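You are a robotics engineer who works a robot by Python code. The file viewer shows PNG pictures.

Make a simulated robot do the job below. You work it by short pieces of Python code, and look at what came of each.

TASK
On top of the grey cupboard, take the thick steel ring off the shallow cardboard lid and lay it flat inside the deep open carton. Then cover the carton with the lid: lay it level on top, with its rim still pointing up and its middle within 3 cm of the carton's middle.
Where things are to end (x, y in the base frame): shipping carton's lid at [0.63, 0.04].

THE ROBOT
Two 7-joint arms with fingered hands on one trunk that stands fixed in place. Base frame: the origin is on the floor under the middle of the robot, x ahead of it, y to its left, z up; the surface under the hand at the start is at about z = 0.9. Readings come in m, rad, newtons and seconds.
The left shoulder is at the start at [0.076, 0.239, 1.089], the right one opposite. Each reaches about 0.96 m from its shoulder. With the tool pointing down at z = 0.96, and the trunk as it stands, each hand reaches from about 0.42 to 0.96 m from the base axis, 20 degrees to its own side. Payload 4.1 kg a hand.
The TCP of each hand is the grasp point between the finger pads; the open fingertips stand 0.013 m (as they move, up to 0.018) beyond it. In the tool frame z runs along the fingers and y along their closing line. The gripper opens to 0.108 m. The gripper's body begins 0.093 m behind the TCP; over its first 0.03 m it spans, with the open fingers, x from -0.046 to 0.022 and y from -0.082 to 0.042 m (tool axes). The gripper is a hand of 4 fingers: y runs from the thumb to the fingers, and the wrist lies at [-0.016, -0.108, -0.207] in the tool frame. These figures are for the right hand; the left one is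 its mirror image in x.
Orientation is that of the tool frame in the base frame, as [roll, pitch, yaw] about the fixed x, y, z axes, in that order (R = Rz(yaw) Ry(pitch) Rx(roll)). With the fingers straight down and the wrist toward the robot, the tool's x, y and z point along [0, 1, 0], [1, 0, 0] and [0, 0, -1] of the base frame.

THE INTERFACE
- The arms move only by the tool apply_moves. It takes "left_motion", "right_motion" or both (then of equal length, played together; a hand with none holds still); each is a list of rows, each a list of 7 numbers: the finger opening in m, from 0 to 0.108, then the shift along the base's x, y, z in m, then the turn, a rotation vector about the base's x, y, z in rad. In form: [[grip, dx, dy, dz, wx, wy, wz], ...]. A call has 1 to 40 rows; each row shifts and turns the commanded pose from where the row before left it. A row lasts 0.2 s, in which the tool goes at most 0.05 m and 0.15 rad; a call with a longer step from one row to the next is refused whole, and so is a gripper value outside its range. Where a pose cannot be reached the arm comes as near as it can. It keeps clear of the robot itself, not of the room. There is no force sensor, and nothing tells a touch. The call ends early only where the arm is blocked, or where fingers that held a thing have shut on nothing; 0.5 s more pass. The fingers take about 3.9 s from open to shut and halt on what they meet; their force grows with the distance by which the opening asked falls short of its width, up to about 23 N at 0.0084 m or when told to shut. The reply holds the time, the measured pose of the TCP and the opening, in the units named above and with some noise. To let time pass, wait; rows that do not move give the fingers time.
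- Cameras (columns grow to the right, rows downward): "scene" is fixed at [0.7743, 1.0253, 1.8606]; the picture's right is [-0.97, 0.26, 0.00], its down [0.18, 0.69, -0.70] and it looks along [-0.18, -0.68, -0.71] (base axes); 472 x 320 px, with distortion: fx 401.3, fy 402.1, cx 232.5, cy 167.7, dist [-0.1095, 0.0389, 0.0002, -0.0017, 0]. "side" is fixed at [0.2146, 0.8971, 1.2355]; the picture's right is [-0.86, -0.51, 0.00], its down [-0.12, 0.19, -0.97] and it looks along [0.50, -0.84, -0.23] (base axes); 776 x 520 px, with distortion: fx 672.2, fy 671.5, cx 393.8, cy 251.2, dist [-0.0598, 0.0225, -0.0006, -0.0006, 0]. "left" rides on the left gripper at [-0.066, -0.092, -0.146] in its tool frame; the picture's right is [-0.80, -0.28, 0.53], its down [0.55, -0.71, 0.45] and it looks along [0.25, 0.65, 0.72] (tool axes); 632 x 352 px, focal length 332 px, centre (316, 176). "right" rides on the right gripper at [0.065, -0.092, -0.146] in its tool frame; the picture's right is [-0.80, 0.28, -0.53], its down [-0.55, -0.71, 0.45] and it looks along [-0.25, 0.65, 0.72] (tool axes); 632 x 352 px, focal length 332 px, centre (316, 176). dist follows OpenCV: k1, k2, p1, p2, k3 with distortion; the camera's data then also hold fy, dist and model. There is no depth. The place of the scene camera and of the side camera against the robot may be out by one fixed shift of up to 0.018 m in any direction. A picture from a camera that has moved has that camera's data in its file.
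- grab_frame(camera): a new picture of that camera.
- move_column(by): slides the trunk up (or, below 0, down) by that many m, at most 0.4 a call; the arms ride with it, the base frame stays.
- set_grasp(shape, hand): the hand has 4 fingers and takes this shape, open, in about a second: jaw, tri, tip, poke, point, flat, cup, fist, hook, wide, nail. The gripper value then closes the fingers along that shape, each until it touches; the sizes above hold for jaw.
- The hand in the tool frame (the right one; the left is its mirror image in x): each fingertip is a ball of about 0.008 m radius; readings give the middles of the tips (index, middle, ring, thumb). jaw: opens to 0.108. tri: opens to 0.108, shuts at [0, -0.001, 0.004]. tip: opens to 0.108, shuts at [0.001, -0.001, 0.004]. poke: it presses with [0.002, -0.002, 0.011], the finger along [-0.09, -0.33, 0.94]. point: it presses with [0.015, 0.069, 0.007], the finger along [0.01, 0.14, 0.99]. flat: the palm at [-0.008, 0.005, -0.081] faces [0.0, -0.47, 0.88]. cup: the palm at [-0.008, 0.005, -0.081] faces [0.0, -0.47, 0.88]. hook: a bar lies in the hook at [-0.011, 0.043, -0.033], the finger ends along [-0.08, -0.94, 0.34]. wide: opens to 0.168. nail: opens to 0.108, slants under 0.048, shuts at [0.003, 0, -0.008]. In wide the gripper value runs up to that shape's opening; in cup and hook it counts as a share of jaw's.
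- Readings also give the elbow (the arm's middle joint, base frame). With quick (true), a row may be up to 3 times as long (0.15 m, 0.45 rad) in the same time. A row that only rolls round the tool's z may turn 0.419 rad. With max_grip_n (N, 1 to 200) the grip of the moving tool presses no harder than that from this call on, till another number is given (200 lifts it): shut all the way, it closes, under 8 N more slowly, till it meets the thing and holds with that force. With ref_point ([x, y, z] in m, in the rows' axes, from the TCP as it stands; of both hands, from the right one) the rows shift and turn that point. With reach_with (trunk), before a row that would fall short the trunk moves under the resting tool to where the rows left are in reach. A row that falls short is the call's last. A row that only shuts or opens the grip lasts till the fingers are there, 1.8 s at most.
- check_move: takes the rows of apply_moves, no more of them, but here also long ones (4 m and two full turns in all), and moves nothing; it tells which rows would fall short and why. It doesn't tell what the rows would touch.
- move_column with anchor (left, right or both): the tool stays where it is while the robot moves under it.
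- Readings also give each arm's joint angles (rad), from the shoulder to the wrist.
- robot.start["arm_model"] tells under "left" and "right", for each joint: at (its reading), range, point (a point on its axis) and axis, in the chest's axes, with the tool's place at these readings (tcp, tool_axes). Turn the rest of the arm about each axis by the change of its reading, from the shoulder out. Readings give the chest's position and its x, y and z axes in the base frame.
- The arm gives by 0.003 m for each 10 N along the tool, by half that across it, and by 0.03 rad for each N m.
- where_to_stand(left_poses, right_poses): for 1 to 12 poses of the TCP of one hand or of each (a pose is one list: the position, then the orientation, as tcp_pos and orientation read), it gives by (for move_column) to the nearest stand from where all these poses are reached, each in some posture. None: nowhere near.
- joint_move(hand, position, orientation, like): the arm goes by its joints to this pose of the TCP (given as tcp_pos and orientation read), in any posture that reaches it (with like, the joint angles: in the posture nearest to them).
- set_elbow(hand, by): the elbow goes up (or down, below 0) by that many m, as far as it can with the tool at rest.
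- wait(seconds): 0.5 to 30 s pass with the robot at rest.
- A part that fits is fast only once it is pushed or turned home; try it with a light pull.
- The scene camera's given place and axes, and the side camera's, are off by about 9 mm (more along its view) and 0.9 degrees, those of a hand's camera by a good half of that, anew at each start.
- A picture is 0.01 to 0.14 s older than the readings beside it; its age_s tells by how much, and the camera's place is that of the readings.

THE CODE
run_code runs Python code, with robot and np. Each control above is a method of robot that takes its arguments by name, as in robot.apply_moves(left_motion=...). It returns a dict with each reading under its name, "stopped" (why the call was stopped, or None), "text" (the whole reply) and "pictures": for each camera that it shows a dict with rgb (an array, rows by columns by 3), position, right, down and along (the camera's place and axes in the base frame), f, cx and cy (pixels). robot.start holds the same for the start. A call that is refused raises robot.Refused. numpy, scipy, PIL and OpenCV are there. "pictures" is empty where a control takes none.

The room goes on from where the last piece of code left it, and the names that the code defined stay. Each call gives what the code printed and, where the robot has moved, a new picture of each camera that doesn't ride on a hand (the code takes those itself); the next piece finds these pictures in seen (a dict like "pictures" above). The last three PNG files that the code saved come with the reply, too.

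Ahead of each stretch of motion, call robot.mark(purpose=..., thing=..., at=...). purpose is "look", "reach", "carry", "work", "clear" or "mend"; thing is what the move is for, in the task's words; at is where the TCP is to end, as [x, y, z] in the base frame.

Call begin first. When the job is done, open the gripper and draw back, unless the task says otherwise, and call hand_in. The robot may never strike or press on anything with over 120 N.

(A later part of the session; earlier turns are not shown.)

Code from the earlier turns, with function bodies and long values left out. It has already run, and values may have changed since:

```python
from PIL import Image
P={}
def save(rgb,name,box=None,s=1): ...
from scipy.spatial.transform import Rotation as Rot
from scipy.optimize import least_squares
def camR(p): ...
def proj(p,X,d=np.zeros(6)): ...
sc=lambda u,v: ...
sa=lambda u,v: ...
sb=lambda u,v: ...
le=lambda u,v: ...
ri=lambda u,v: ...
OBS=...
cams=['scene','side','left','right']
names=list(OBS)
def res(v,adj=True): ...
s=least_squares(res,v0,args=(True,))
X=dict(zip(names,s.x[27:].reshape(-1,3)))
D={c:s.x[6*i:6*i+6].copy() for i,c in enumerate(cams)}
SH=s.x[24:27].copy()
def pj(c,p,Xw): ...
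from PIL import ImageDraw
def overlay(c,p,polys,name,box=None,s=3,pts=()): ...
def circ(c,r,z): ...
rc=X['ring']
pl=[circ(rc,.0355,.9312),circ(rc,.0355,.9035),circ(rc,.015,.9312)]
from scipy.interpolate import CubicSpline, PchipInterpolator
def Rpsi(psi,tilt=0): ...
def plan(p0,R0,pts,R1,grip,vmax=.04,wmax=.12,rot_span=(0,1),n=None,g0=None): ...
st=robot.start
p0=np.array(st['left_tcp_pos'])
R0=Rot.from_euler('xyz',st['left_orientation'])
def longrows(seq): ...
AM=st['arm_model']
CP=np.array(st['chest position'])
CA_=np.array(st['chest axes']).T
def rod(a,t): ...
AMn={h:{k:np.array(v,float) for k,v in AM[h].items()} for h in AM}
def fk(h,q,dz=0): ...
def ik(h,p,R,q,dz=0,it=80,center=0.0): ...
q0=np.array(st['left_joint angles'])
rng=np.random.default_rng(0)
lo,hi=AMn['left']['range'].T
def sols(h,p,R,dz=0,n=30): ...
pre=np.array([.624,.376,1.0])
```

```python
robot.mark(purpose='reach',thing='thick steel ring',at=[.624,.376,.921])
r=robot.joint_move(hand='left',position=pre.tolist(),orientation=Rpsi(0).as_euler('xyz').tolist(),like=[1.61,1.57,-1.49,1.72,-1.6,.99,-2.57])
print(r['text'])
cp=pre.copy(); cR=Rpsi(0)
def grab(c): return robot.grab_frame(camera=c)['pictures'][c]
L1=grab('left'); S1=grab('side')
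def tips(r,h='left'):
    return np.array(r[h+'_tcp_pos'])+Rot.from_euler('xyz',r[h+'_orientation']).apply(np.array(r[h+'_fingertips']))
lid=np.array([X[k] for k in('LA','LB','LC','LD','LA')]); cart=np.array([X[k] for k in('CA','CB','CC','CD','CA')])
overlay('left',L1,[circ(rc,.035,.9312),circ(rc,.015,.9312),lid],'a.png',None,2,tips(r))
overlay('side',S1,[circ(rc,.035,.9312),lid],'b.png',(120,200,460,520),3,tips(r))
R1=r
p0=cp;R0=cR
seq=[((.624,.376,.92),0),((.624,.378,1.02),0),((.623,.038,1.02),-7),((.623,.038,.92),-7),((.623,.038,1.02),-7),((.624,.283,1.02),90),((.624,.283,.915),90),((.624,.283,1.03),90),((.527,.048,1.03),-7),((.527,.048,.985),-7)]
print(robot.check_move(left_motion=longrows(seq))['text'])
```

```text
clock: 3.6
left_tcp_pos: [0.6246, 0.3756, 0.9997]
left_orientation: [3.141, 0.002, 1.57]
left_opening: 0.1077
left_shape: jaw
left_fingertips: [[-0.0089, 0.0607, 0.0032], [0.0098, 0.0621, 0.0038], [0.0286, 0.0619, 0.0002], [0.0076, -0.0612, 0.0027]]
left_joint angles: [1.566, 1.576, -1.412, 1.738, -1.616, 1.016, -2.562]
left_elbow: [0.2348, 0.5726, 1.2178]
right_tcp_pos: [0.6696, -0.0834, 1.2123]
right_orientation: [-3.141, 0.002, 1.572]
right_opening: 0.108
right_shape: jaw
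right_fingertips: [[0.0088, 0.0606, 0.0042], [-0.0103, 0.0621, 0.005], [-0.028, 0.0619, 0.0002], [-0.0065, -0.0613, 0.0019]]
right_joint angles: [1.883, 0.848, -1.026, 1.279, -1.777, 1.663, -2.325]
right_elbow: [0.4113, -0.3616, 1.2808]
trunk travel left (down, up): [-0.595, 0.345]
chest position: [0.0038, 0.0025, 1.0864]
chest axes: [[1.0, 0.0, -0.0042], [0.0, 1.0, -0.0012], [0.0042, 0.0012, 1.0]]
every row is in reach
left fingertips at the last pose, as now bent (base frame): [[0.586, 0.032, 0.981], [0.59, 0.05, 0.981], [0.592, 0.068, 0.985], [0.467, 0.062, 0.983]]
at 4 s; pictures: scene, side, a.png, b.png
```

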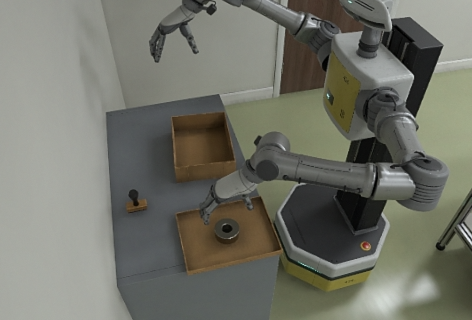

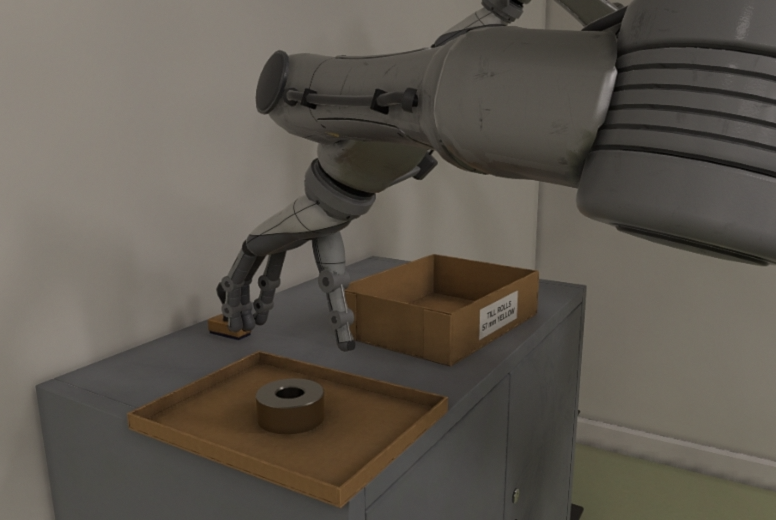

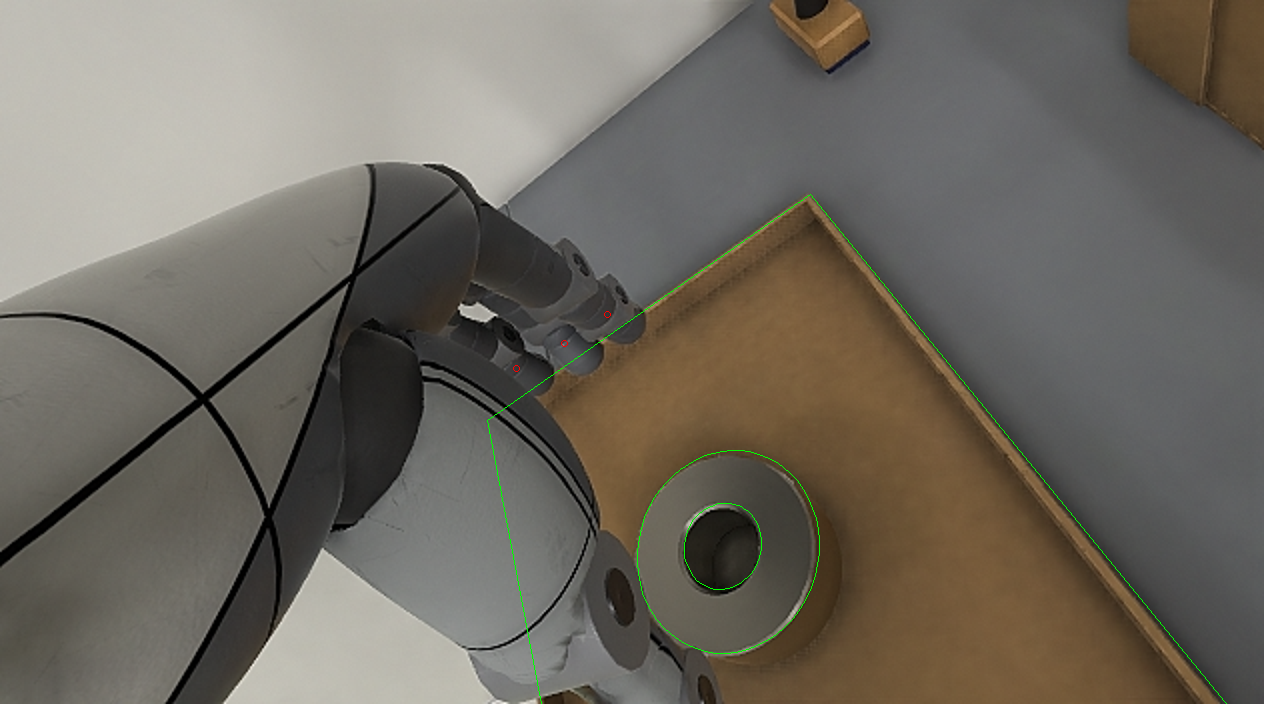

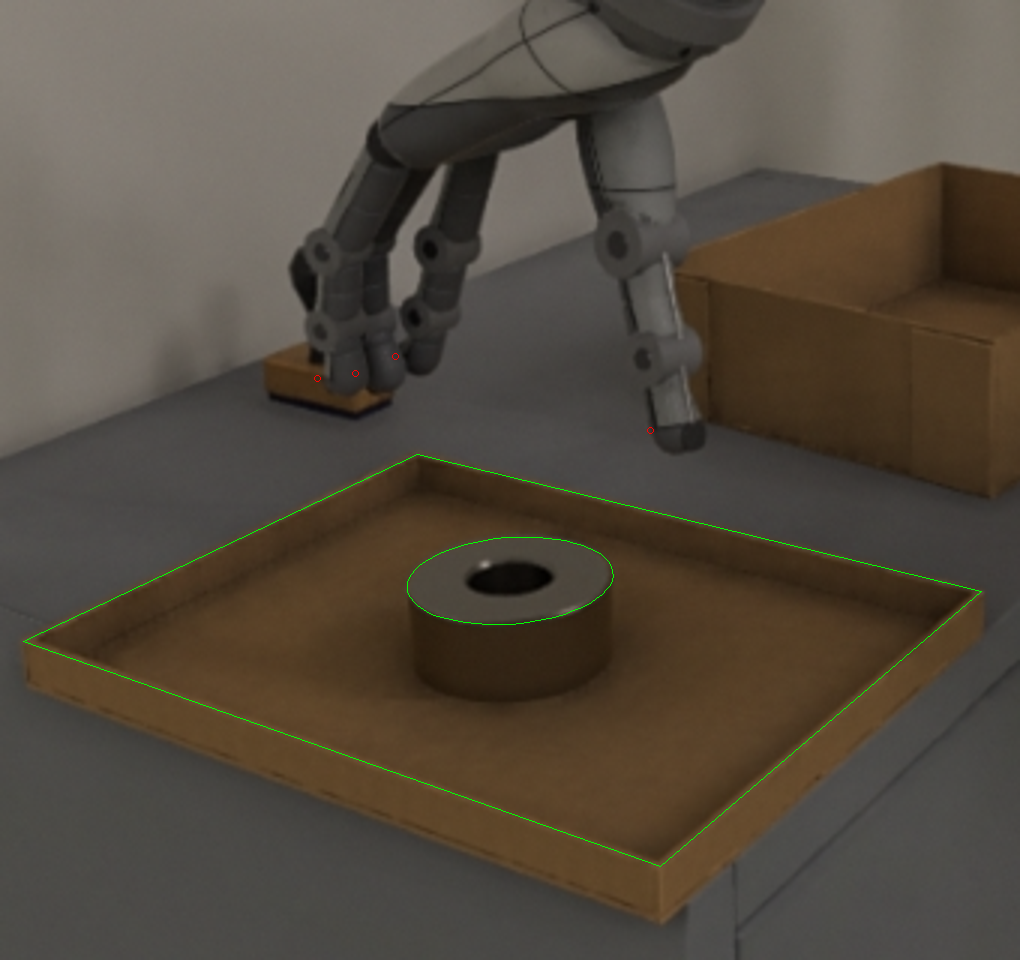

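```python
C1=grab('scene')
def montage(items,name,s=8,w=60,cols=3):
    rows=(len(items)+cols-1)//cols; M=Image.new('RGB',(cols*w*s,rows*w*s))
    for i,(c,p,Q) in enumerate(items):
        uv=pj(c,p,Q); o=np.round(uv.mean(0)-w/2).astype(int)
        a=np.clip((p['rgb']/255.)**.7*290,0,255).astype(np.uint8)
        im=Image.fromarray(a).crop((o[0],o[1],o[0]+w,o[1]+w)).resize((w*s,w*s),Image.BICUBIC); d=ImageDraw.Draw(im)
        for u,v in (uv-o)*s: d.ellipse([u-2,v-2,u+2,v+2],outline=(255,0,0))
        M.paste(im,((i%cols)*w*s,(i//cols)*w*s)); print(i,c,'origin',o-np.array([(i%cols)*w,(i//cols)*w]))
    M.save(name)
tl0=tips(st);tr0=tips(st,'right');tl1=tips(R1)
montage([('side',P['side'],tl0[:3]),('side',P['side'],tl0[3:]),('side',P['side'],tr0[:3]),('scene',P['scene'],tl0),('scene',P['scene'],tr0),('scene',C1,tl1)],'a.png',s=7,w=66)
montage([('left',L1,tl1[:3]),('right',P['right'],tr0[:3])],'b.png',s=7,w=100,cols=2)
```

```text
0 side origin [301  81]
1 side origin [377  82]
2 side origin [252  76]
3 scene origin [251  60]
4 scene origin [ 64 -42]
5 scene origin [ 50 118]
0 left origin [231 121]
1 right origin [201 126]
at 4 s; pictures: a.png, b.png
```

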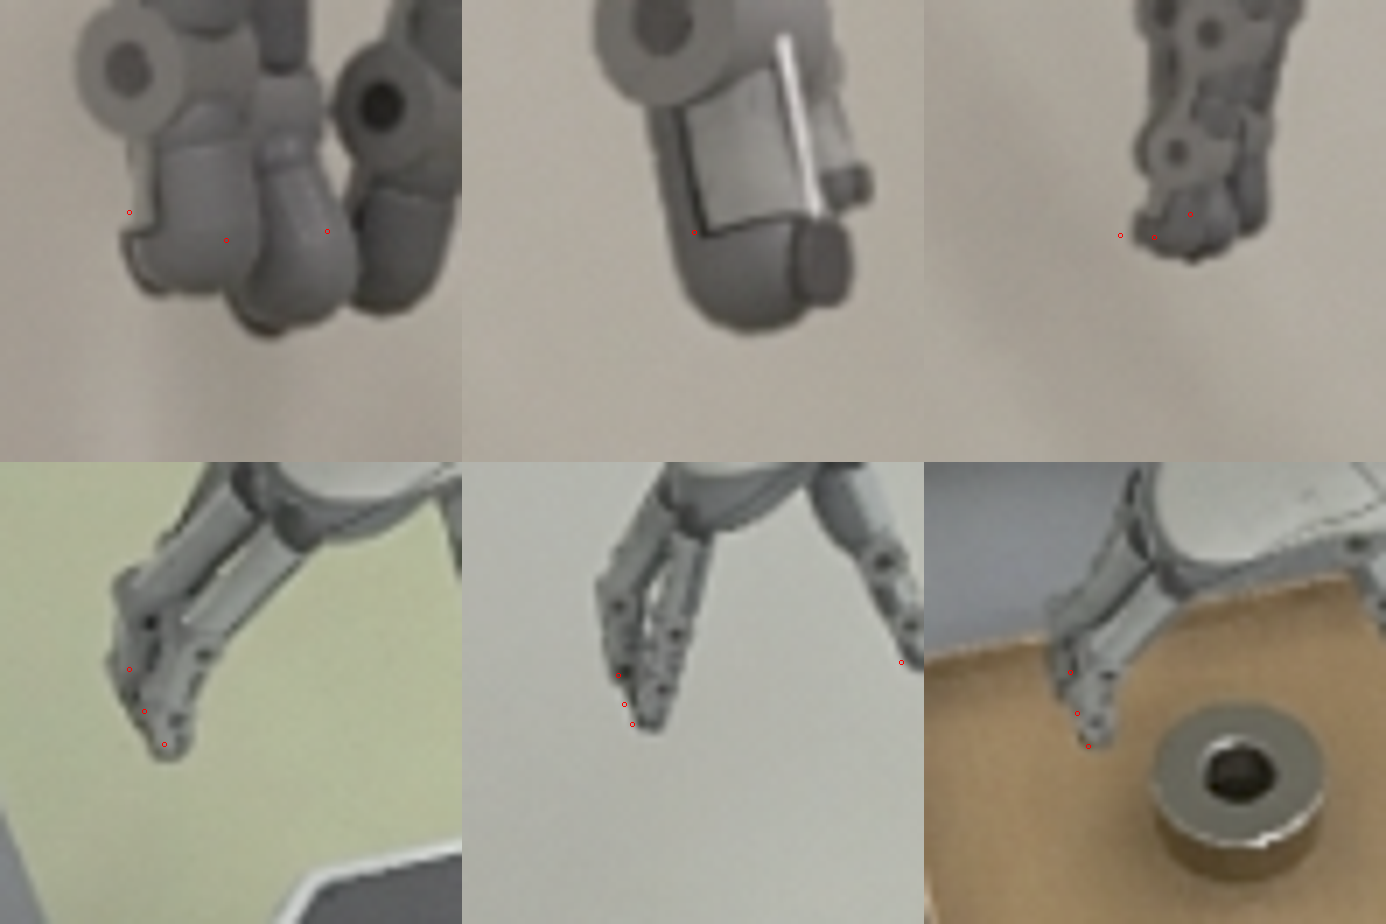

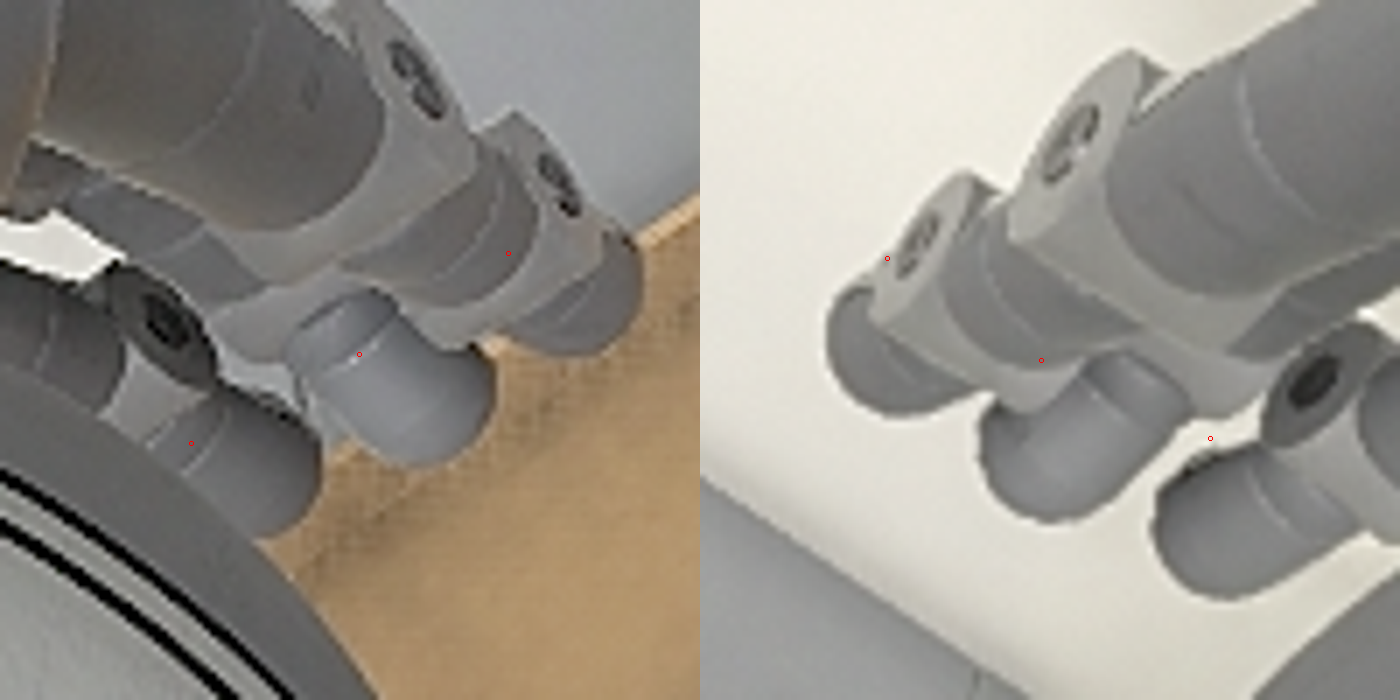

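```python
PIC={'scene':('scene',P['scene']),'side':('side',P['side']),'left':('left',P['left']),'right':('right',P['right']),'L1':('left',L1)}
o7=lambda o,u,v:(o[0]+u/7,o[1]+v/7)
KN=[('L1',tl1[0],o7((231,121),570,284)),('L1',tl1[1],o7((231,121),421,393)),('L1',tl1[2],o7((231,121),250,467)),
('right',tr0[0],o7((201,126),900,342)),('right',tr0[1],o7((201,126),1052,449)),('right',tr0[2],o7((201,126),1225,526)),
('side',tl0[2],o7((301,81),193,233)),('side',tl0[1],o7((301,81),290,266)),('side',tl0[0],o7((301,81),382,253)),('side',tl0[3],o7((377,82),750,262)),('side',tr0[2],o7((252,76),1238,208)),
('scene',tl0[2],o7((251,60),170,741)),('scene',tl1[2],o7((50,118),1096,732)),('scene',tr0[2],o7((64,-42),650,716))]
KN+=[('side',tl1[i],(120+u/3,200+v/3)) for i,(u,v) in enumerate([(421,357),(383,374),(346,377),(675,431)])]
OBS['LA'].append(('L1',(405,97.3))); OBS['ring'].append(('L1',(360.5,274))); OBS['CAb'].append(('L1',(565,26)))
def res2(v):
    Dd={c:v[6*i:6*i+6] for i,c in enumerate(cams)}; sh=v[24:27]; Xx=v[27:].reshape(-1,3); r=[]
    def e(k,x,uv):
        c,p=PIC[k]; return proj(p,x-(sh if c in('scene','side') else 0),Dd[c])[0]-uv
    for n,x in zip(names,Xx):
        for k,uv in OBS[n]: r+=list(e(k,x,uv)/.6)
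    for k,x,uv in KN: r+=list(e(k,x,uv)/.9)
    for c in cams:
        k=1 if c in('scene','side') else .6
        r+=list(Dd[c][:3]/(np.array([.005,.005,.008])*k))+list(Dd[c][3:]/(0.01*k))
    r+=list(sh/.008)
    Z=dict(zip(names,Xx[:,2]))
    for g in (['LA','LB','LC','LD'],['CA','CB','CC','CD'],['T1','T2','T3','LCb','LDb','LBb','CAb','CBb']):
        z=np.array([Z[k] for k in g]); r+=list((z-z.mean())/.001)
    return np.array(r)
def refit():
    global s,X,D,SH,names
    names=list(OBS); v=np.r_[s.x[:27],np.concatenate([X.get(n,[.6,.2,.93]) for n in names])]
    s=least_squares(res2,v,loss='soft_l1'); print('cost',s.cost,len(s.fun))
    X=dict(zip(names,s.x[27:].reshape(-1,3))); D={c:s.x[6*i:6*i+6].copy() for i,c in enumerate(cams)}; SH=s.x[24:27].copy()
    for n in names: print(n,X[n].round(4))
    print('carton',np.mean([X[k] for k in('CA','CB','CC','CD')],0).round(4),'lid',np.mean([X[k] for k in('LA','LB','LC','LD')],0).round(4))
    print(s.x[:24].reshape(4,6).round(4),SH.round(4)); print(np.abs(s.fun).max())
refit(); print(s.fun.round(1))
```

```text
cost 32.17020090144334 189
LA [0.7627 0.2869 0.9164]
LB [0.499  0.2875 0.9164]
LC [0.4996 0.4861 0.9161]
LD [0.7624 0.4874 0.9168]
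LCb [0.4983 0.489  0.9   ]
LDb [0.7622 0.4884 0.8997]
LBb [0.4983 0.2878 0.9007]
CA [0.7385 0.1549 0.9691]
CB [0.5496 0.1727 0.969 ]
CC [ 0.5213 -0.0731  0.9694]
CD [ 0.7107 -0.0939  0.9695]
CAb [0.74   0.154  0.9006]
CBb [0.5491 0.1733 0.8995]
ring [0.63   0.3874 0.9313]
T1 [0.9479 0.4733 0.8992]
T2 [ 0.9477 -0.2773  0.8997]
T3 [ 0.4975 -0.276   0.8994]
stamp [0.8713 0.2262 0.9662]
carton [0.63   0.0402 0.9693] lid [0.6309 0.387  0.9164]
[[-0.0018  0.0022 -0.0054  0.0157  0.0079  0.0031]
 [ 0.0059  0.0002  0.0055  0.0025 -0.0071 -0.0066]
 [-0.0064 -0.0024  0.0019  0.0105  0.0056  0.0013]
 [ 0.     -0.0078  0.004  -0.0064 -0.0059  0.    ]] [-0.0003 -0.0036 -0.0019]
6.897524595278857
[-0.9 -0.3 -0.1 -0.3  0.5 -0.2 -0.1  0.5  0.4 -0.3 -1.2 -0.1  0.5  0.3
 -1.1 -1.1 -0.1 -0.  -0.2  0.5 -0.4  0.5  0.4  0.2 -0.3 -0.1 -0.3 -0.1
  0.6  0.2 -0.   0.4  0.  -0.1  0.1  0.3  0.1  0.7  0.  -0.3 -0.5  1.
 -0.2 -0.3  0.1 -0.4 -0.2  0.3 -0.5  0.4  0.6 -0.3 -0.2  0.   0.1 -0.4
 -0.1  0.3  0.2  0.1  0.1  0.3  0.1 -0.1 -0.4  0.4  0.5  0.7 -0.3 -2.9
  0.1  0.4  0.4  0.  -0.  -0.2 -0.  -0.   0.2 -0.1  1.3  0.4 -0.3  0.5
 -0.4 -0.7  0.6 -0.3 -0.  -0.1 -0.6 -0.4  0.4 -0.2 -0.1 -0.1  0.1 -0.1
  0.4  0.3 -0.1 -0.7  0.3  0.2  0.1 -0.6  0.2  2.2  0.4 -0.3  0.4 -0.2
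 -0.2 -1.6  0.1  0.8 -0.4  0.3  0.2 -0.4 -0.1 -0.   0.1  0.5 -0.2 -0.5
  0.9 -0.1  0.1 -0.4 -0.4  1.1  0.5 -0.2  1.   0.1 -1.3 -6.9 -0.2 -0.
 -0.3 -0.4 -0.6  0.7 -0.3  0.2 -0.4  0.4 -0.7  1.6  0.8  0.3  1.2  0.
  0.7  0.3 -0.7 -0.7 -2.1 -0.8  0.4  1.7  0.9  0.2  0.  -2.6  0.8 -1.1
 -1.   0.  -0.  -0.4 -0.2 -0.  -0.  -0.3  0.3 -0.1 -0.2  0.1  0.2 -0.6
 -0.2 -0.4  0.2 -0.1  0.8  0.7 -0.3]
at 4 s; pictures: none, as the robot has not moved
```

```python
def go(pts,R1,grip,extra=(),**kw):
    global cp,cR
    call={k:kw.pop(k) for k in ('max_grip_n',) if k in kw}
    rows,pos=plan(cp,cR,pts,R1,grip,**kw); rows+= [list(e) for e in extra]
    r=robot.apply_moves(left_motion=rows,**call)
    cp=np.array(pts[-1],float)+sum((np.array(e[1:4]) for e in extra),np.zeros(3)); cR=R1
    show(r,len(rows)); return r
def show(r,n=None):
    print('rows',n,'stopped',r['stopped'],'t',r['clock'],'pos',r['left_tcp_pos'],'ori',r['left_orientation'],'open',r['left_opening']); print(' tips',r['left_fingertips'],'q',r['left_joint angles'])
robot.mark(purpose='reach',thing='thick steel ring',at=[.630,.381,.923])
r=go([(.630,.381,.96),(.630,.381,.923)],Rpsi(0),.092,vmax=.02,extra=[[0,0,0,0,0,0,0]])
R2=r; print(tips(r).round(4))
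L2=grab('left'); S2=grab('side'); rc=X['ring']
lid=np.array([X[k] for k in('LA','LB','LC','LD','LA')]); cart=np.array([X[k] for k in('CA','CB','CC','CD','CA')])
overlay('left',L2,[circ(rc,.035,.9312),circ(rc,.015,.9312),lid],'a.png',None,2,tips(r))
overlay('side',S2,[],'b.png',(190,280,410,480),4,tips(r))
```

```text
rows 6 stopped None t 7.1 pos [0.6322, 0.3811, 0.924] ori [-3.141, 0.002, 1.57] open 0.0587
 tips [[-0.0092, 0.0359, 0.005], [0.0102, 0.04, 0.0041], [0.0282, 0.034, 0.0001], [0.0042, -0.0404, 0.003]] q [1.438, 1.543, -1.445, 1.749, -1.723, 0.878, -2.498]
[[0.6681 0.3719 0.919 ]
 [0.6722 0.3913 0.9199]
 [0.6662 0.4093 0.9238]
 [0.5918 0.3853 0.921 ]]
at 7 s; pictures: scene, side, a.png, b.png
```

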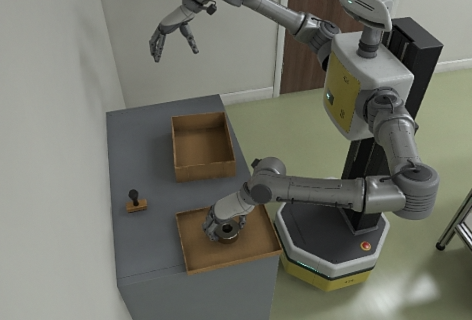

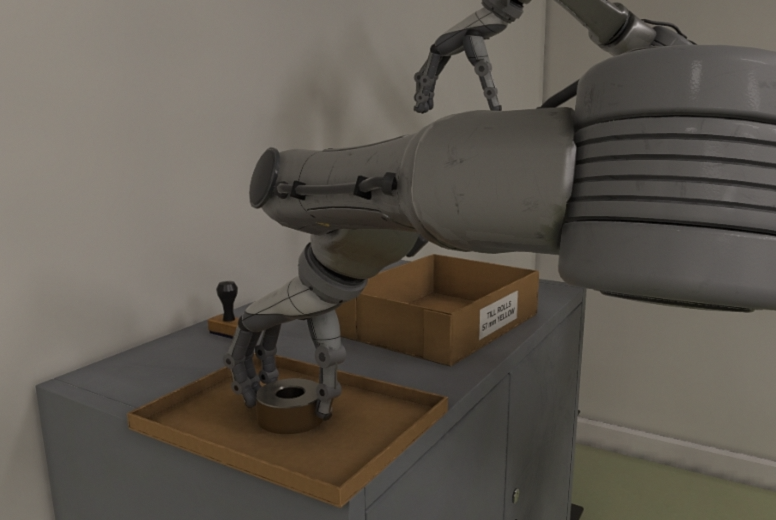

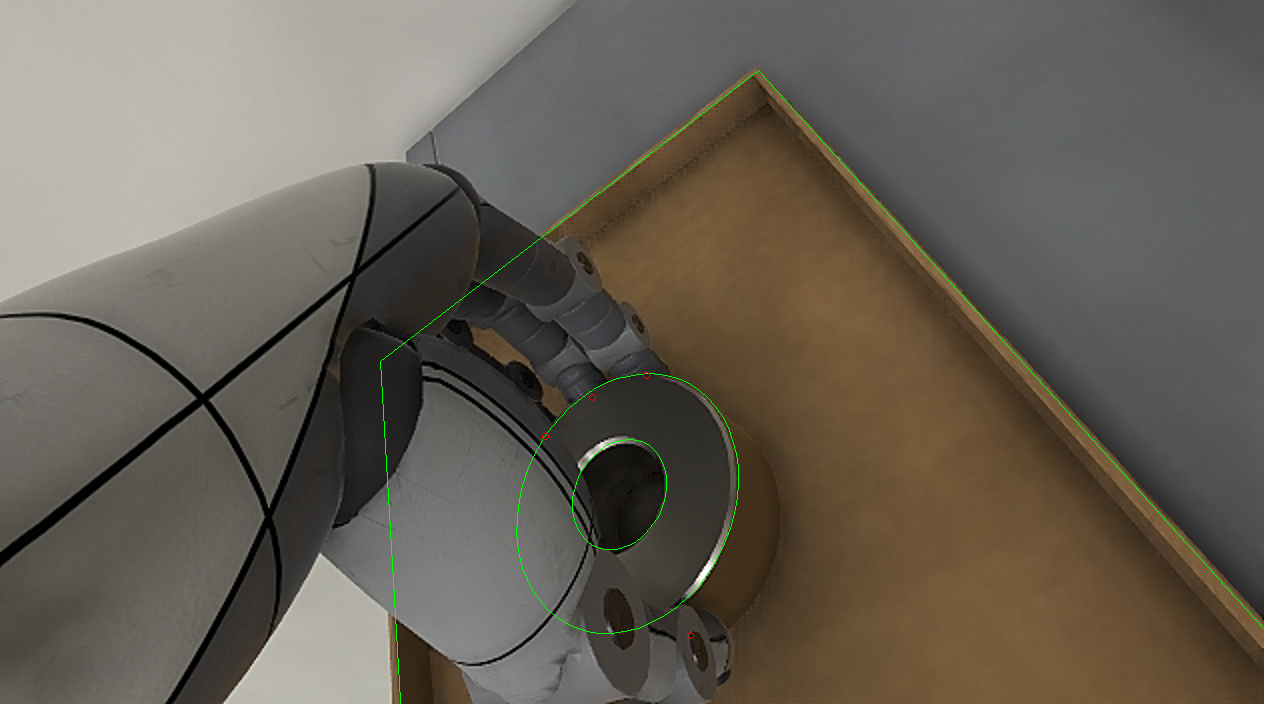

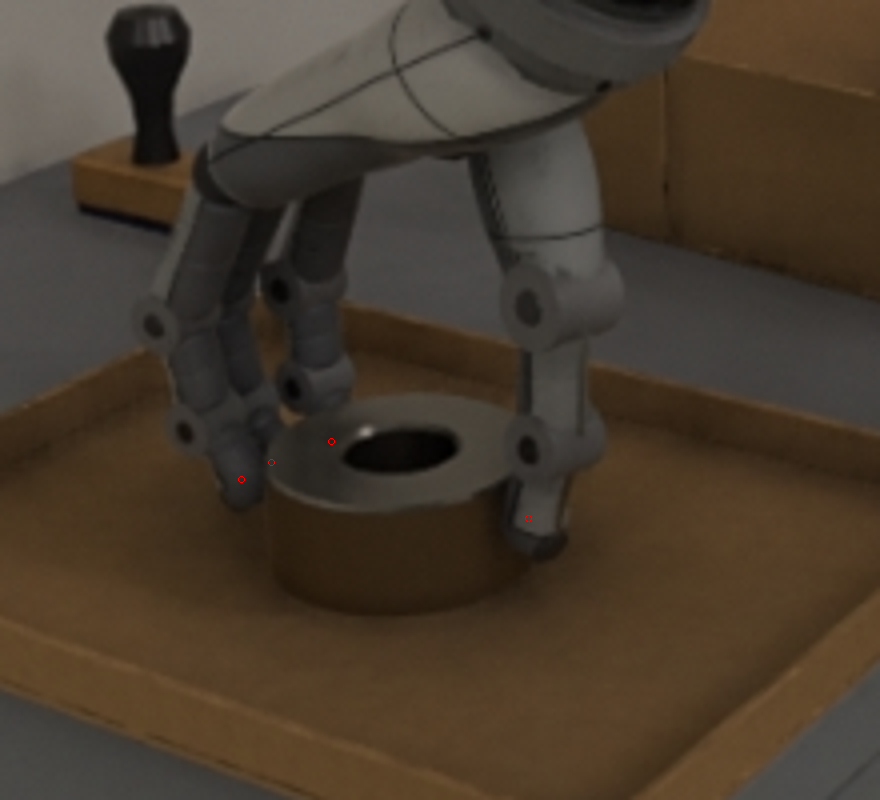

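```python
robot.mark(purpose='carry',thing='thick steel ring',at=[.630,.034,.923])
r=go([(.630,.379,.96)],Rpsi(0),0,vmax=.012)
L3=grab('left'); S3=grab('side'); dlt=np.array(r['left_tcp_pos'])-R2['left_tcp_pos']
rg=[circ(rc,.035,.9312)+dlt,circ(rc,.015,.9312)+dlt,circ(rc,.035,.903)+dlt]
overlay('left',L3,rg,'a.png',None,2,tips(r))
overlay('side',S3,rg,'b.png',(190,250,410,450),4,tips(r))
```

```text
rows 4 stopped None t 8.4 pos [0.6304, 0.3781, 0.96] ori [3.141, 0.003, 1.57] open 0.0578
 tips [[-0.0092, 0.0359, 0.005], [0.0102, 0.04, 0.0041], [0.0282, 0.034, 0.0001], [0.0042, -0.0404, 0.003]] q [1.51, 1.557, -1.445, 1.74, -1.665, 0.935, -2.532]
at 8 s; pictures: scene, side, a.png, b.png
```

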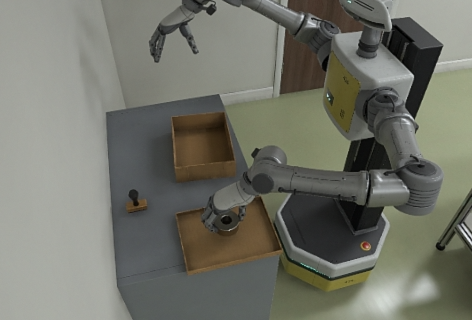

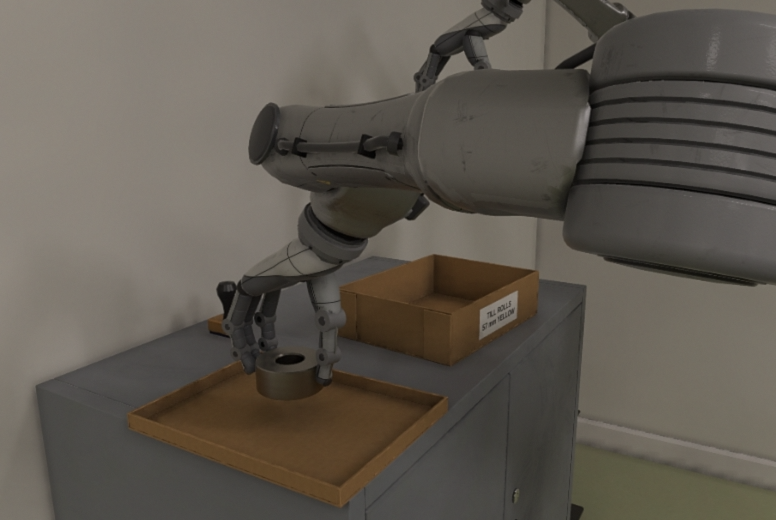

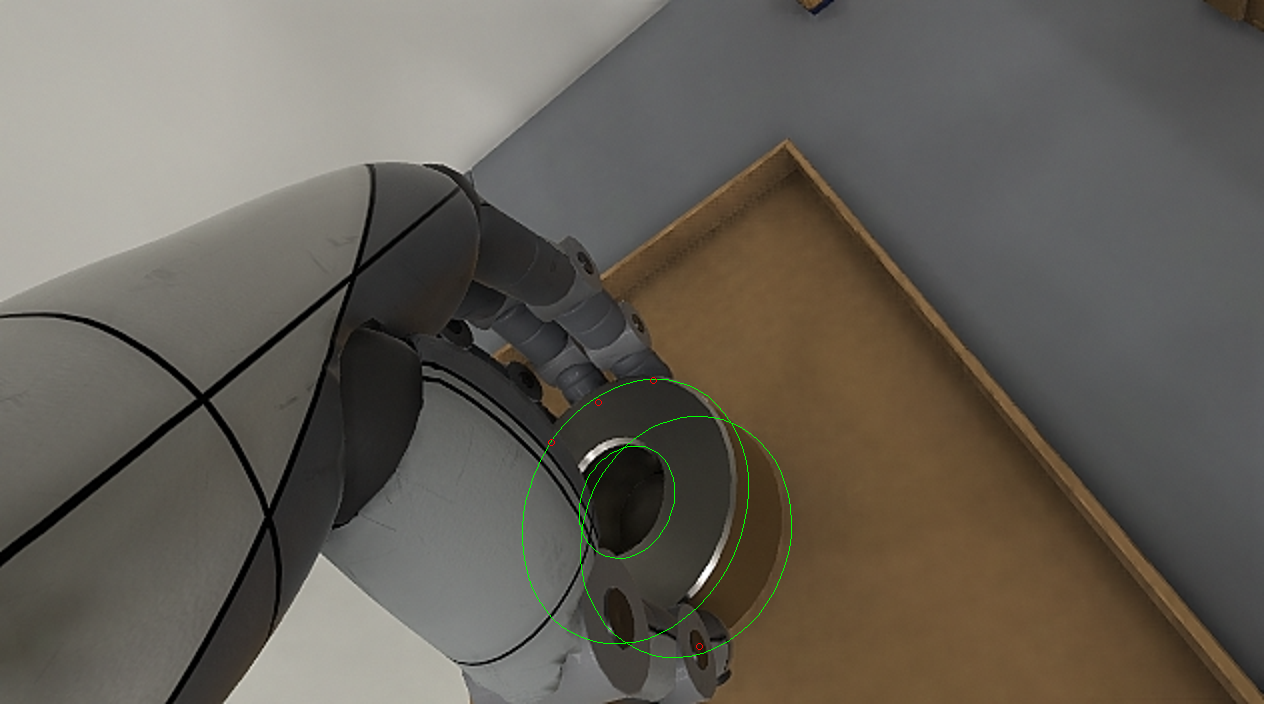

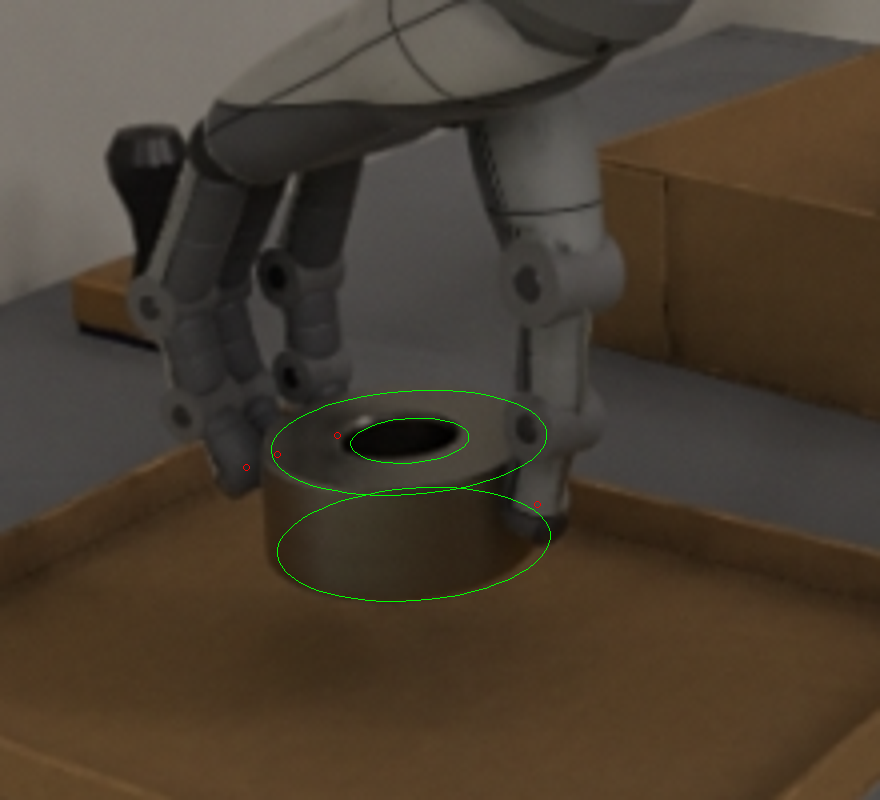

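```python
robot.mark(purpose='carry',thing='thick steel ring',at=[.630,.034,.923])
pts=[(.630,.335,1.003),(.630,.22,1.028),(.630,.10,1.022),(.630,.042,.985),(.630,.034,.934)]
rows,pos=plan(cp,cR,pts,Rpsi(-6),0,vmax=.035); print(pos.round(3)); ck=robot.check_move(left_motion=rows)['text']; print(ck)
assert 'every row is in reach' in ck
r=go(pts,Rpsi(-6),0,vmax=.035); R4=r
L4=grab('left'); G4=grab('right')
overlay('left',L4,[cart],'a.png',None,2,tips(r))
overlay('right',G4,[cart],'b.png',None,2,tips(r))
```

```text
[[0.63  0.379 0.96 ]
 [0.63  0.376 0.964]
 [0.63  0.366 0.977]
 [0.63  0.349 0.995]
 [0.63  0.321 1.008]
 [0.63  0.289 1.018]
 [0.63  0.256 1.025]
 [0.63  0.222 1.028]
 [0.63  0.189 1.028]
 [0.63  0.155 1.026]
 [0.63  0.121 1.024]
 [0.63  0.088 1.019]
 [0.63  0.058 1.004]
 [0.63  0.04  0.98 ]
 [0.63  0.035 0.955]
 [0.63  0.034 0.94 ]
 [0.63  0.034 0.934]]
every row is in reach
left fingertips at the last pose, as now bent (base frame): [[0.665, 0.021, 0.93], [0.671, 0.04, 0.93], [0.668, 0.058, 0.934], [0.591, 0.042, 0.931]]
rows 16 stopped None t 12.8 pos [0.6297, 0.0348, 0.9342] ori [3.139, 0.003, 1.468] open 0.0576
 tips [[-0.0092, 0.0359, 0.005], [0.0086, 0.0399, 0.0036], [0.0266, 0.0348, -0.0004], [0.0042, -0.0404, 0.003]] q [1.723, 0.834, -1.461, 1.751, -1.937, 1.208, -1.848]
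at 13 s; pictures: scene, side, a.png, b.png
```

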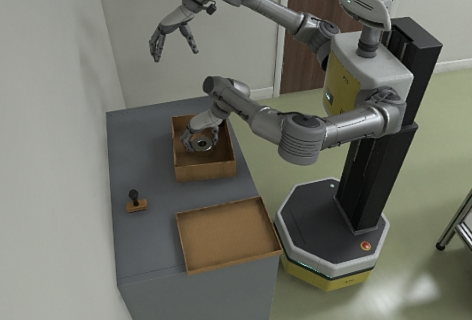

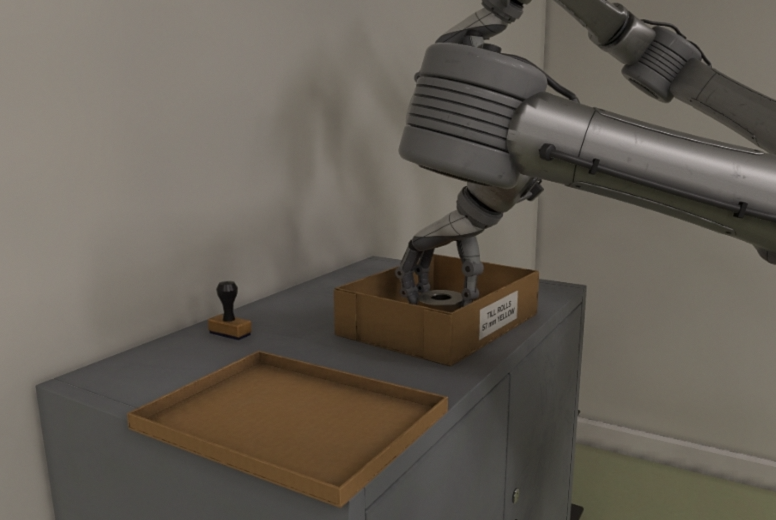

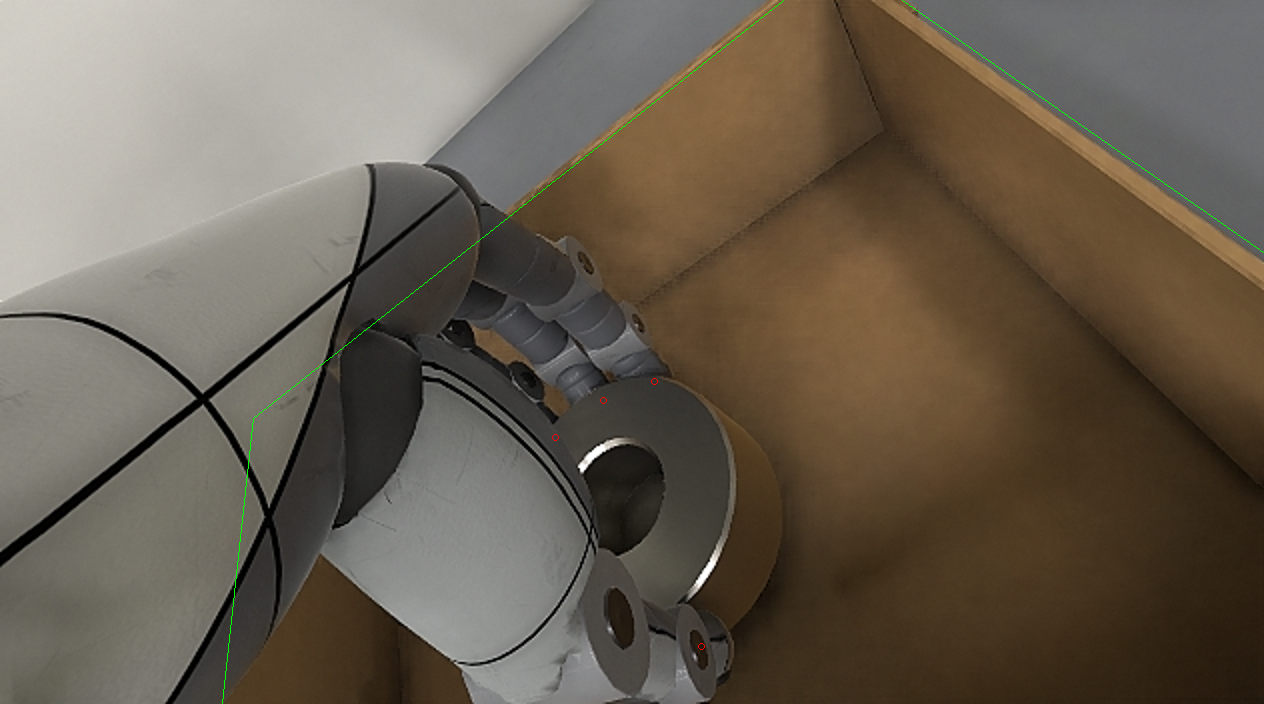

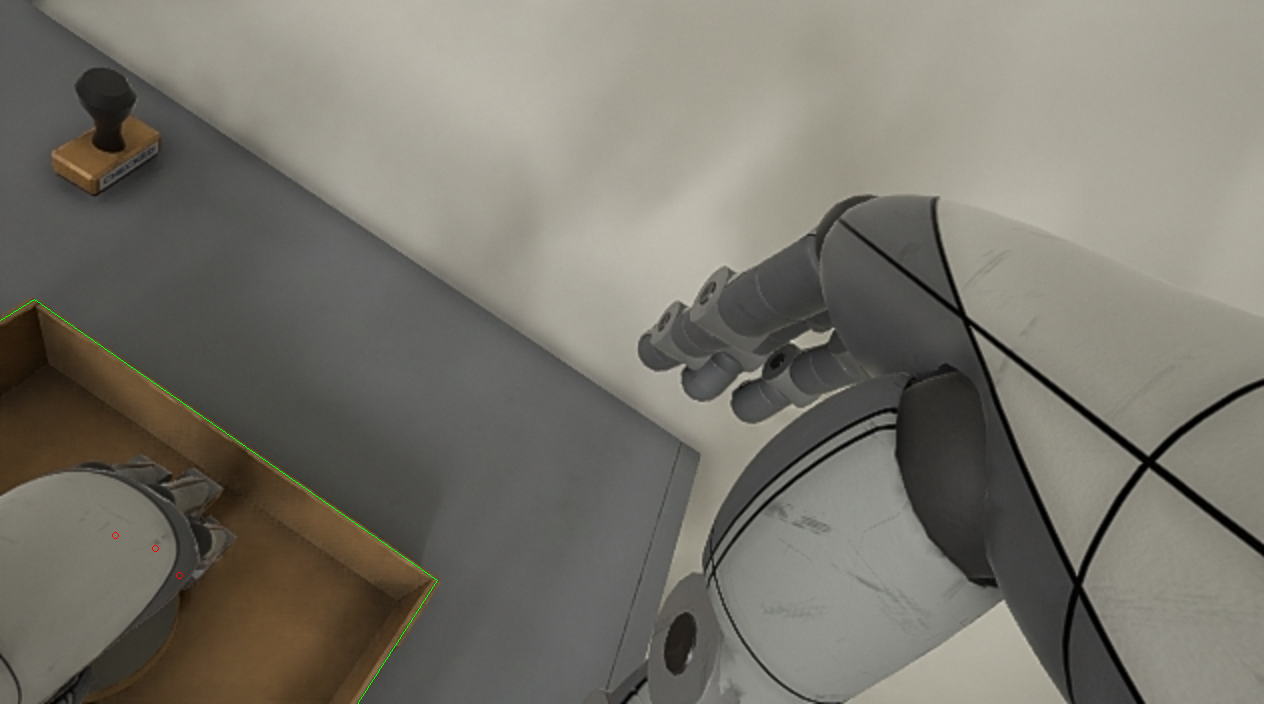

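```python
r=go([(.630,.034,.923)],Rpsi(-6),0,n=3)
robot.mark(purpose='clear',thing='thick steel ring',at=[.630,.034,.923])
r=robot.apply_moves(left_motion=[[.088,0,0,0,0,0,0]]); show(r); R5=r
L5=grab('left'); S5=grab('side')
overlay('left',L5,[cart,circ((.629,.041),.035,.9312)],'a.png',None,2,tips(r))
overlay('side',S5,[cart,lid],'b.png',(110,230,560,520),3,tips(r))
```

```text
rows 3 stopped None t 13.9 pos [0.6286, 0.0347, 0.9252] ori [3.139, 0.003, 1.468] open 0.0573
 tips [[-0.0092, 0.0359, 0.005], [0.0086, 0.0399, 0.0036], [0.0266, 0.0348, -0.0004], [0.0042, -0.0404, 0.003]] q [1.71, 0.827, -1.468, 1.752, -1.955, 1.201, -1.836]
rows None stopped None t 15.4 pos [0.6289, 0.0348, 0.9253] ori [3.139, 0.002, 1.468] open 0.0914
 tips [[-0.0081, 0.0509, 0.0051], [0.0095, 0.053, 0.0056], [0.0267, 0.0533, 0.0012], [0.0063, -0.0521, 0.0029]] q [1.709, 0.827, -1.47, 1.751, -1.955, 1.199, -1.838]
at 15 s; pictures: scene, side, a.png, b.png
```

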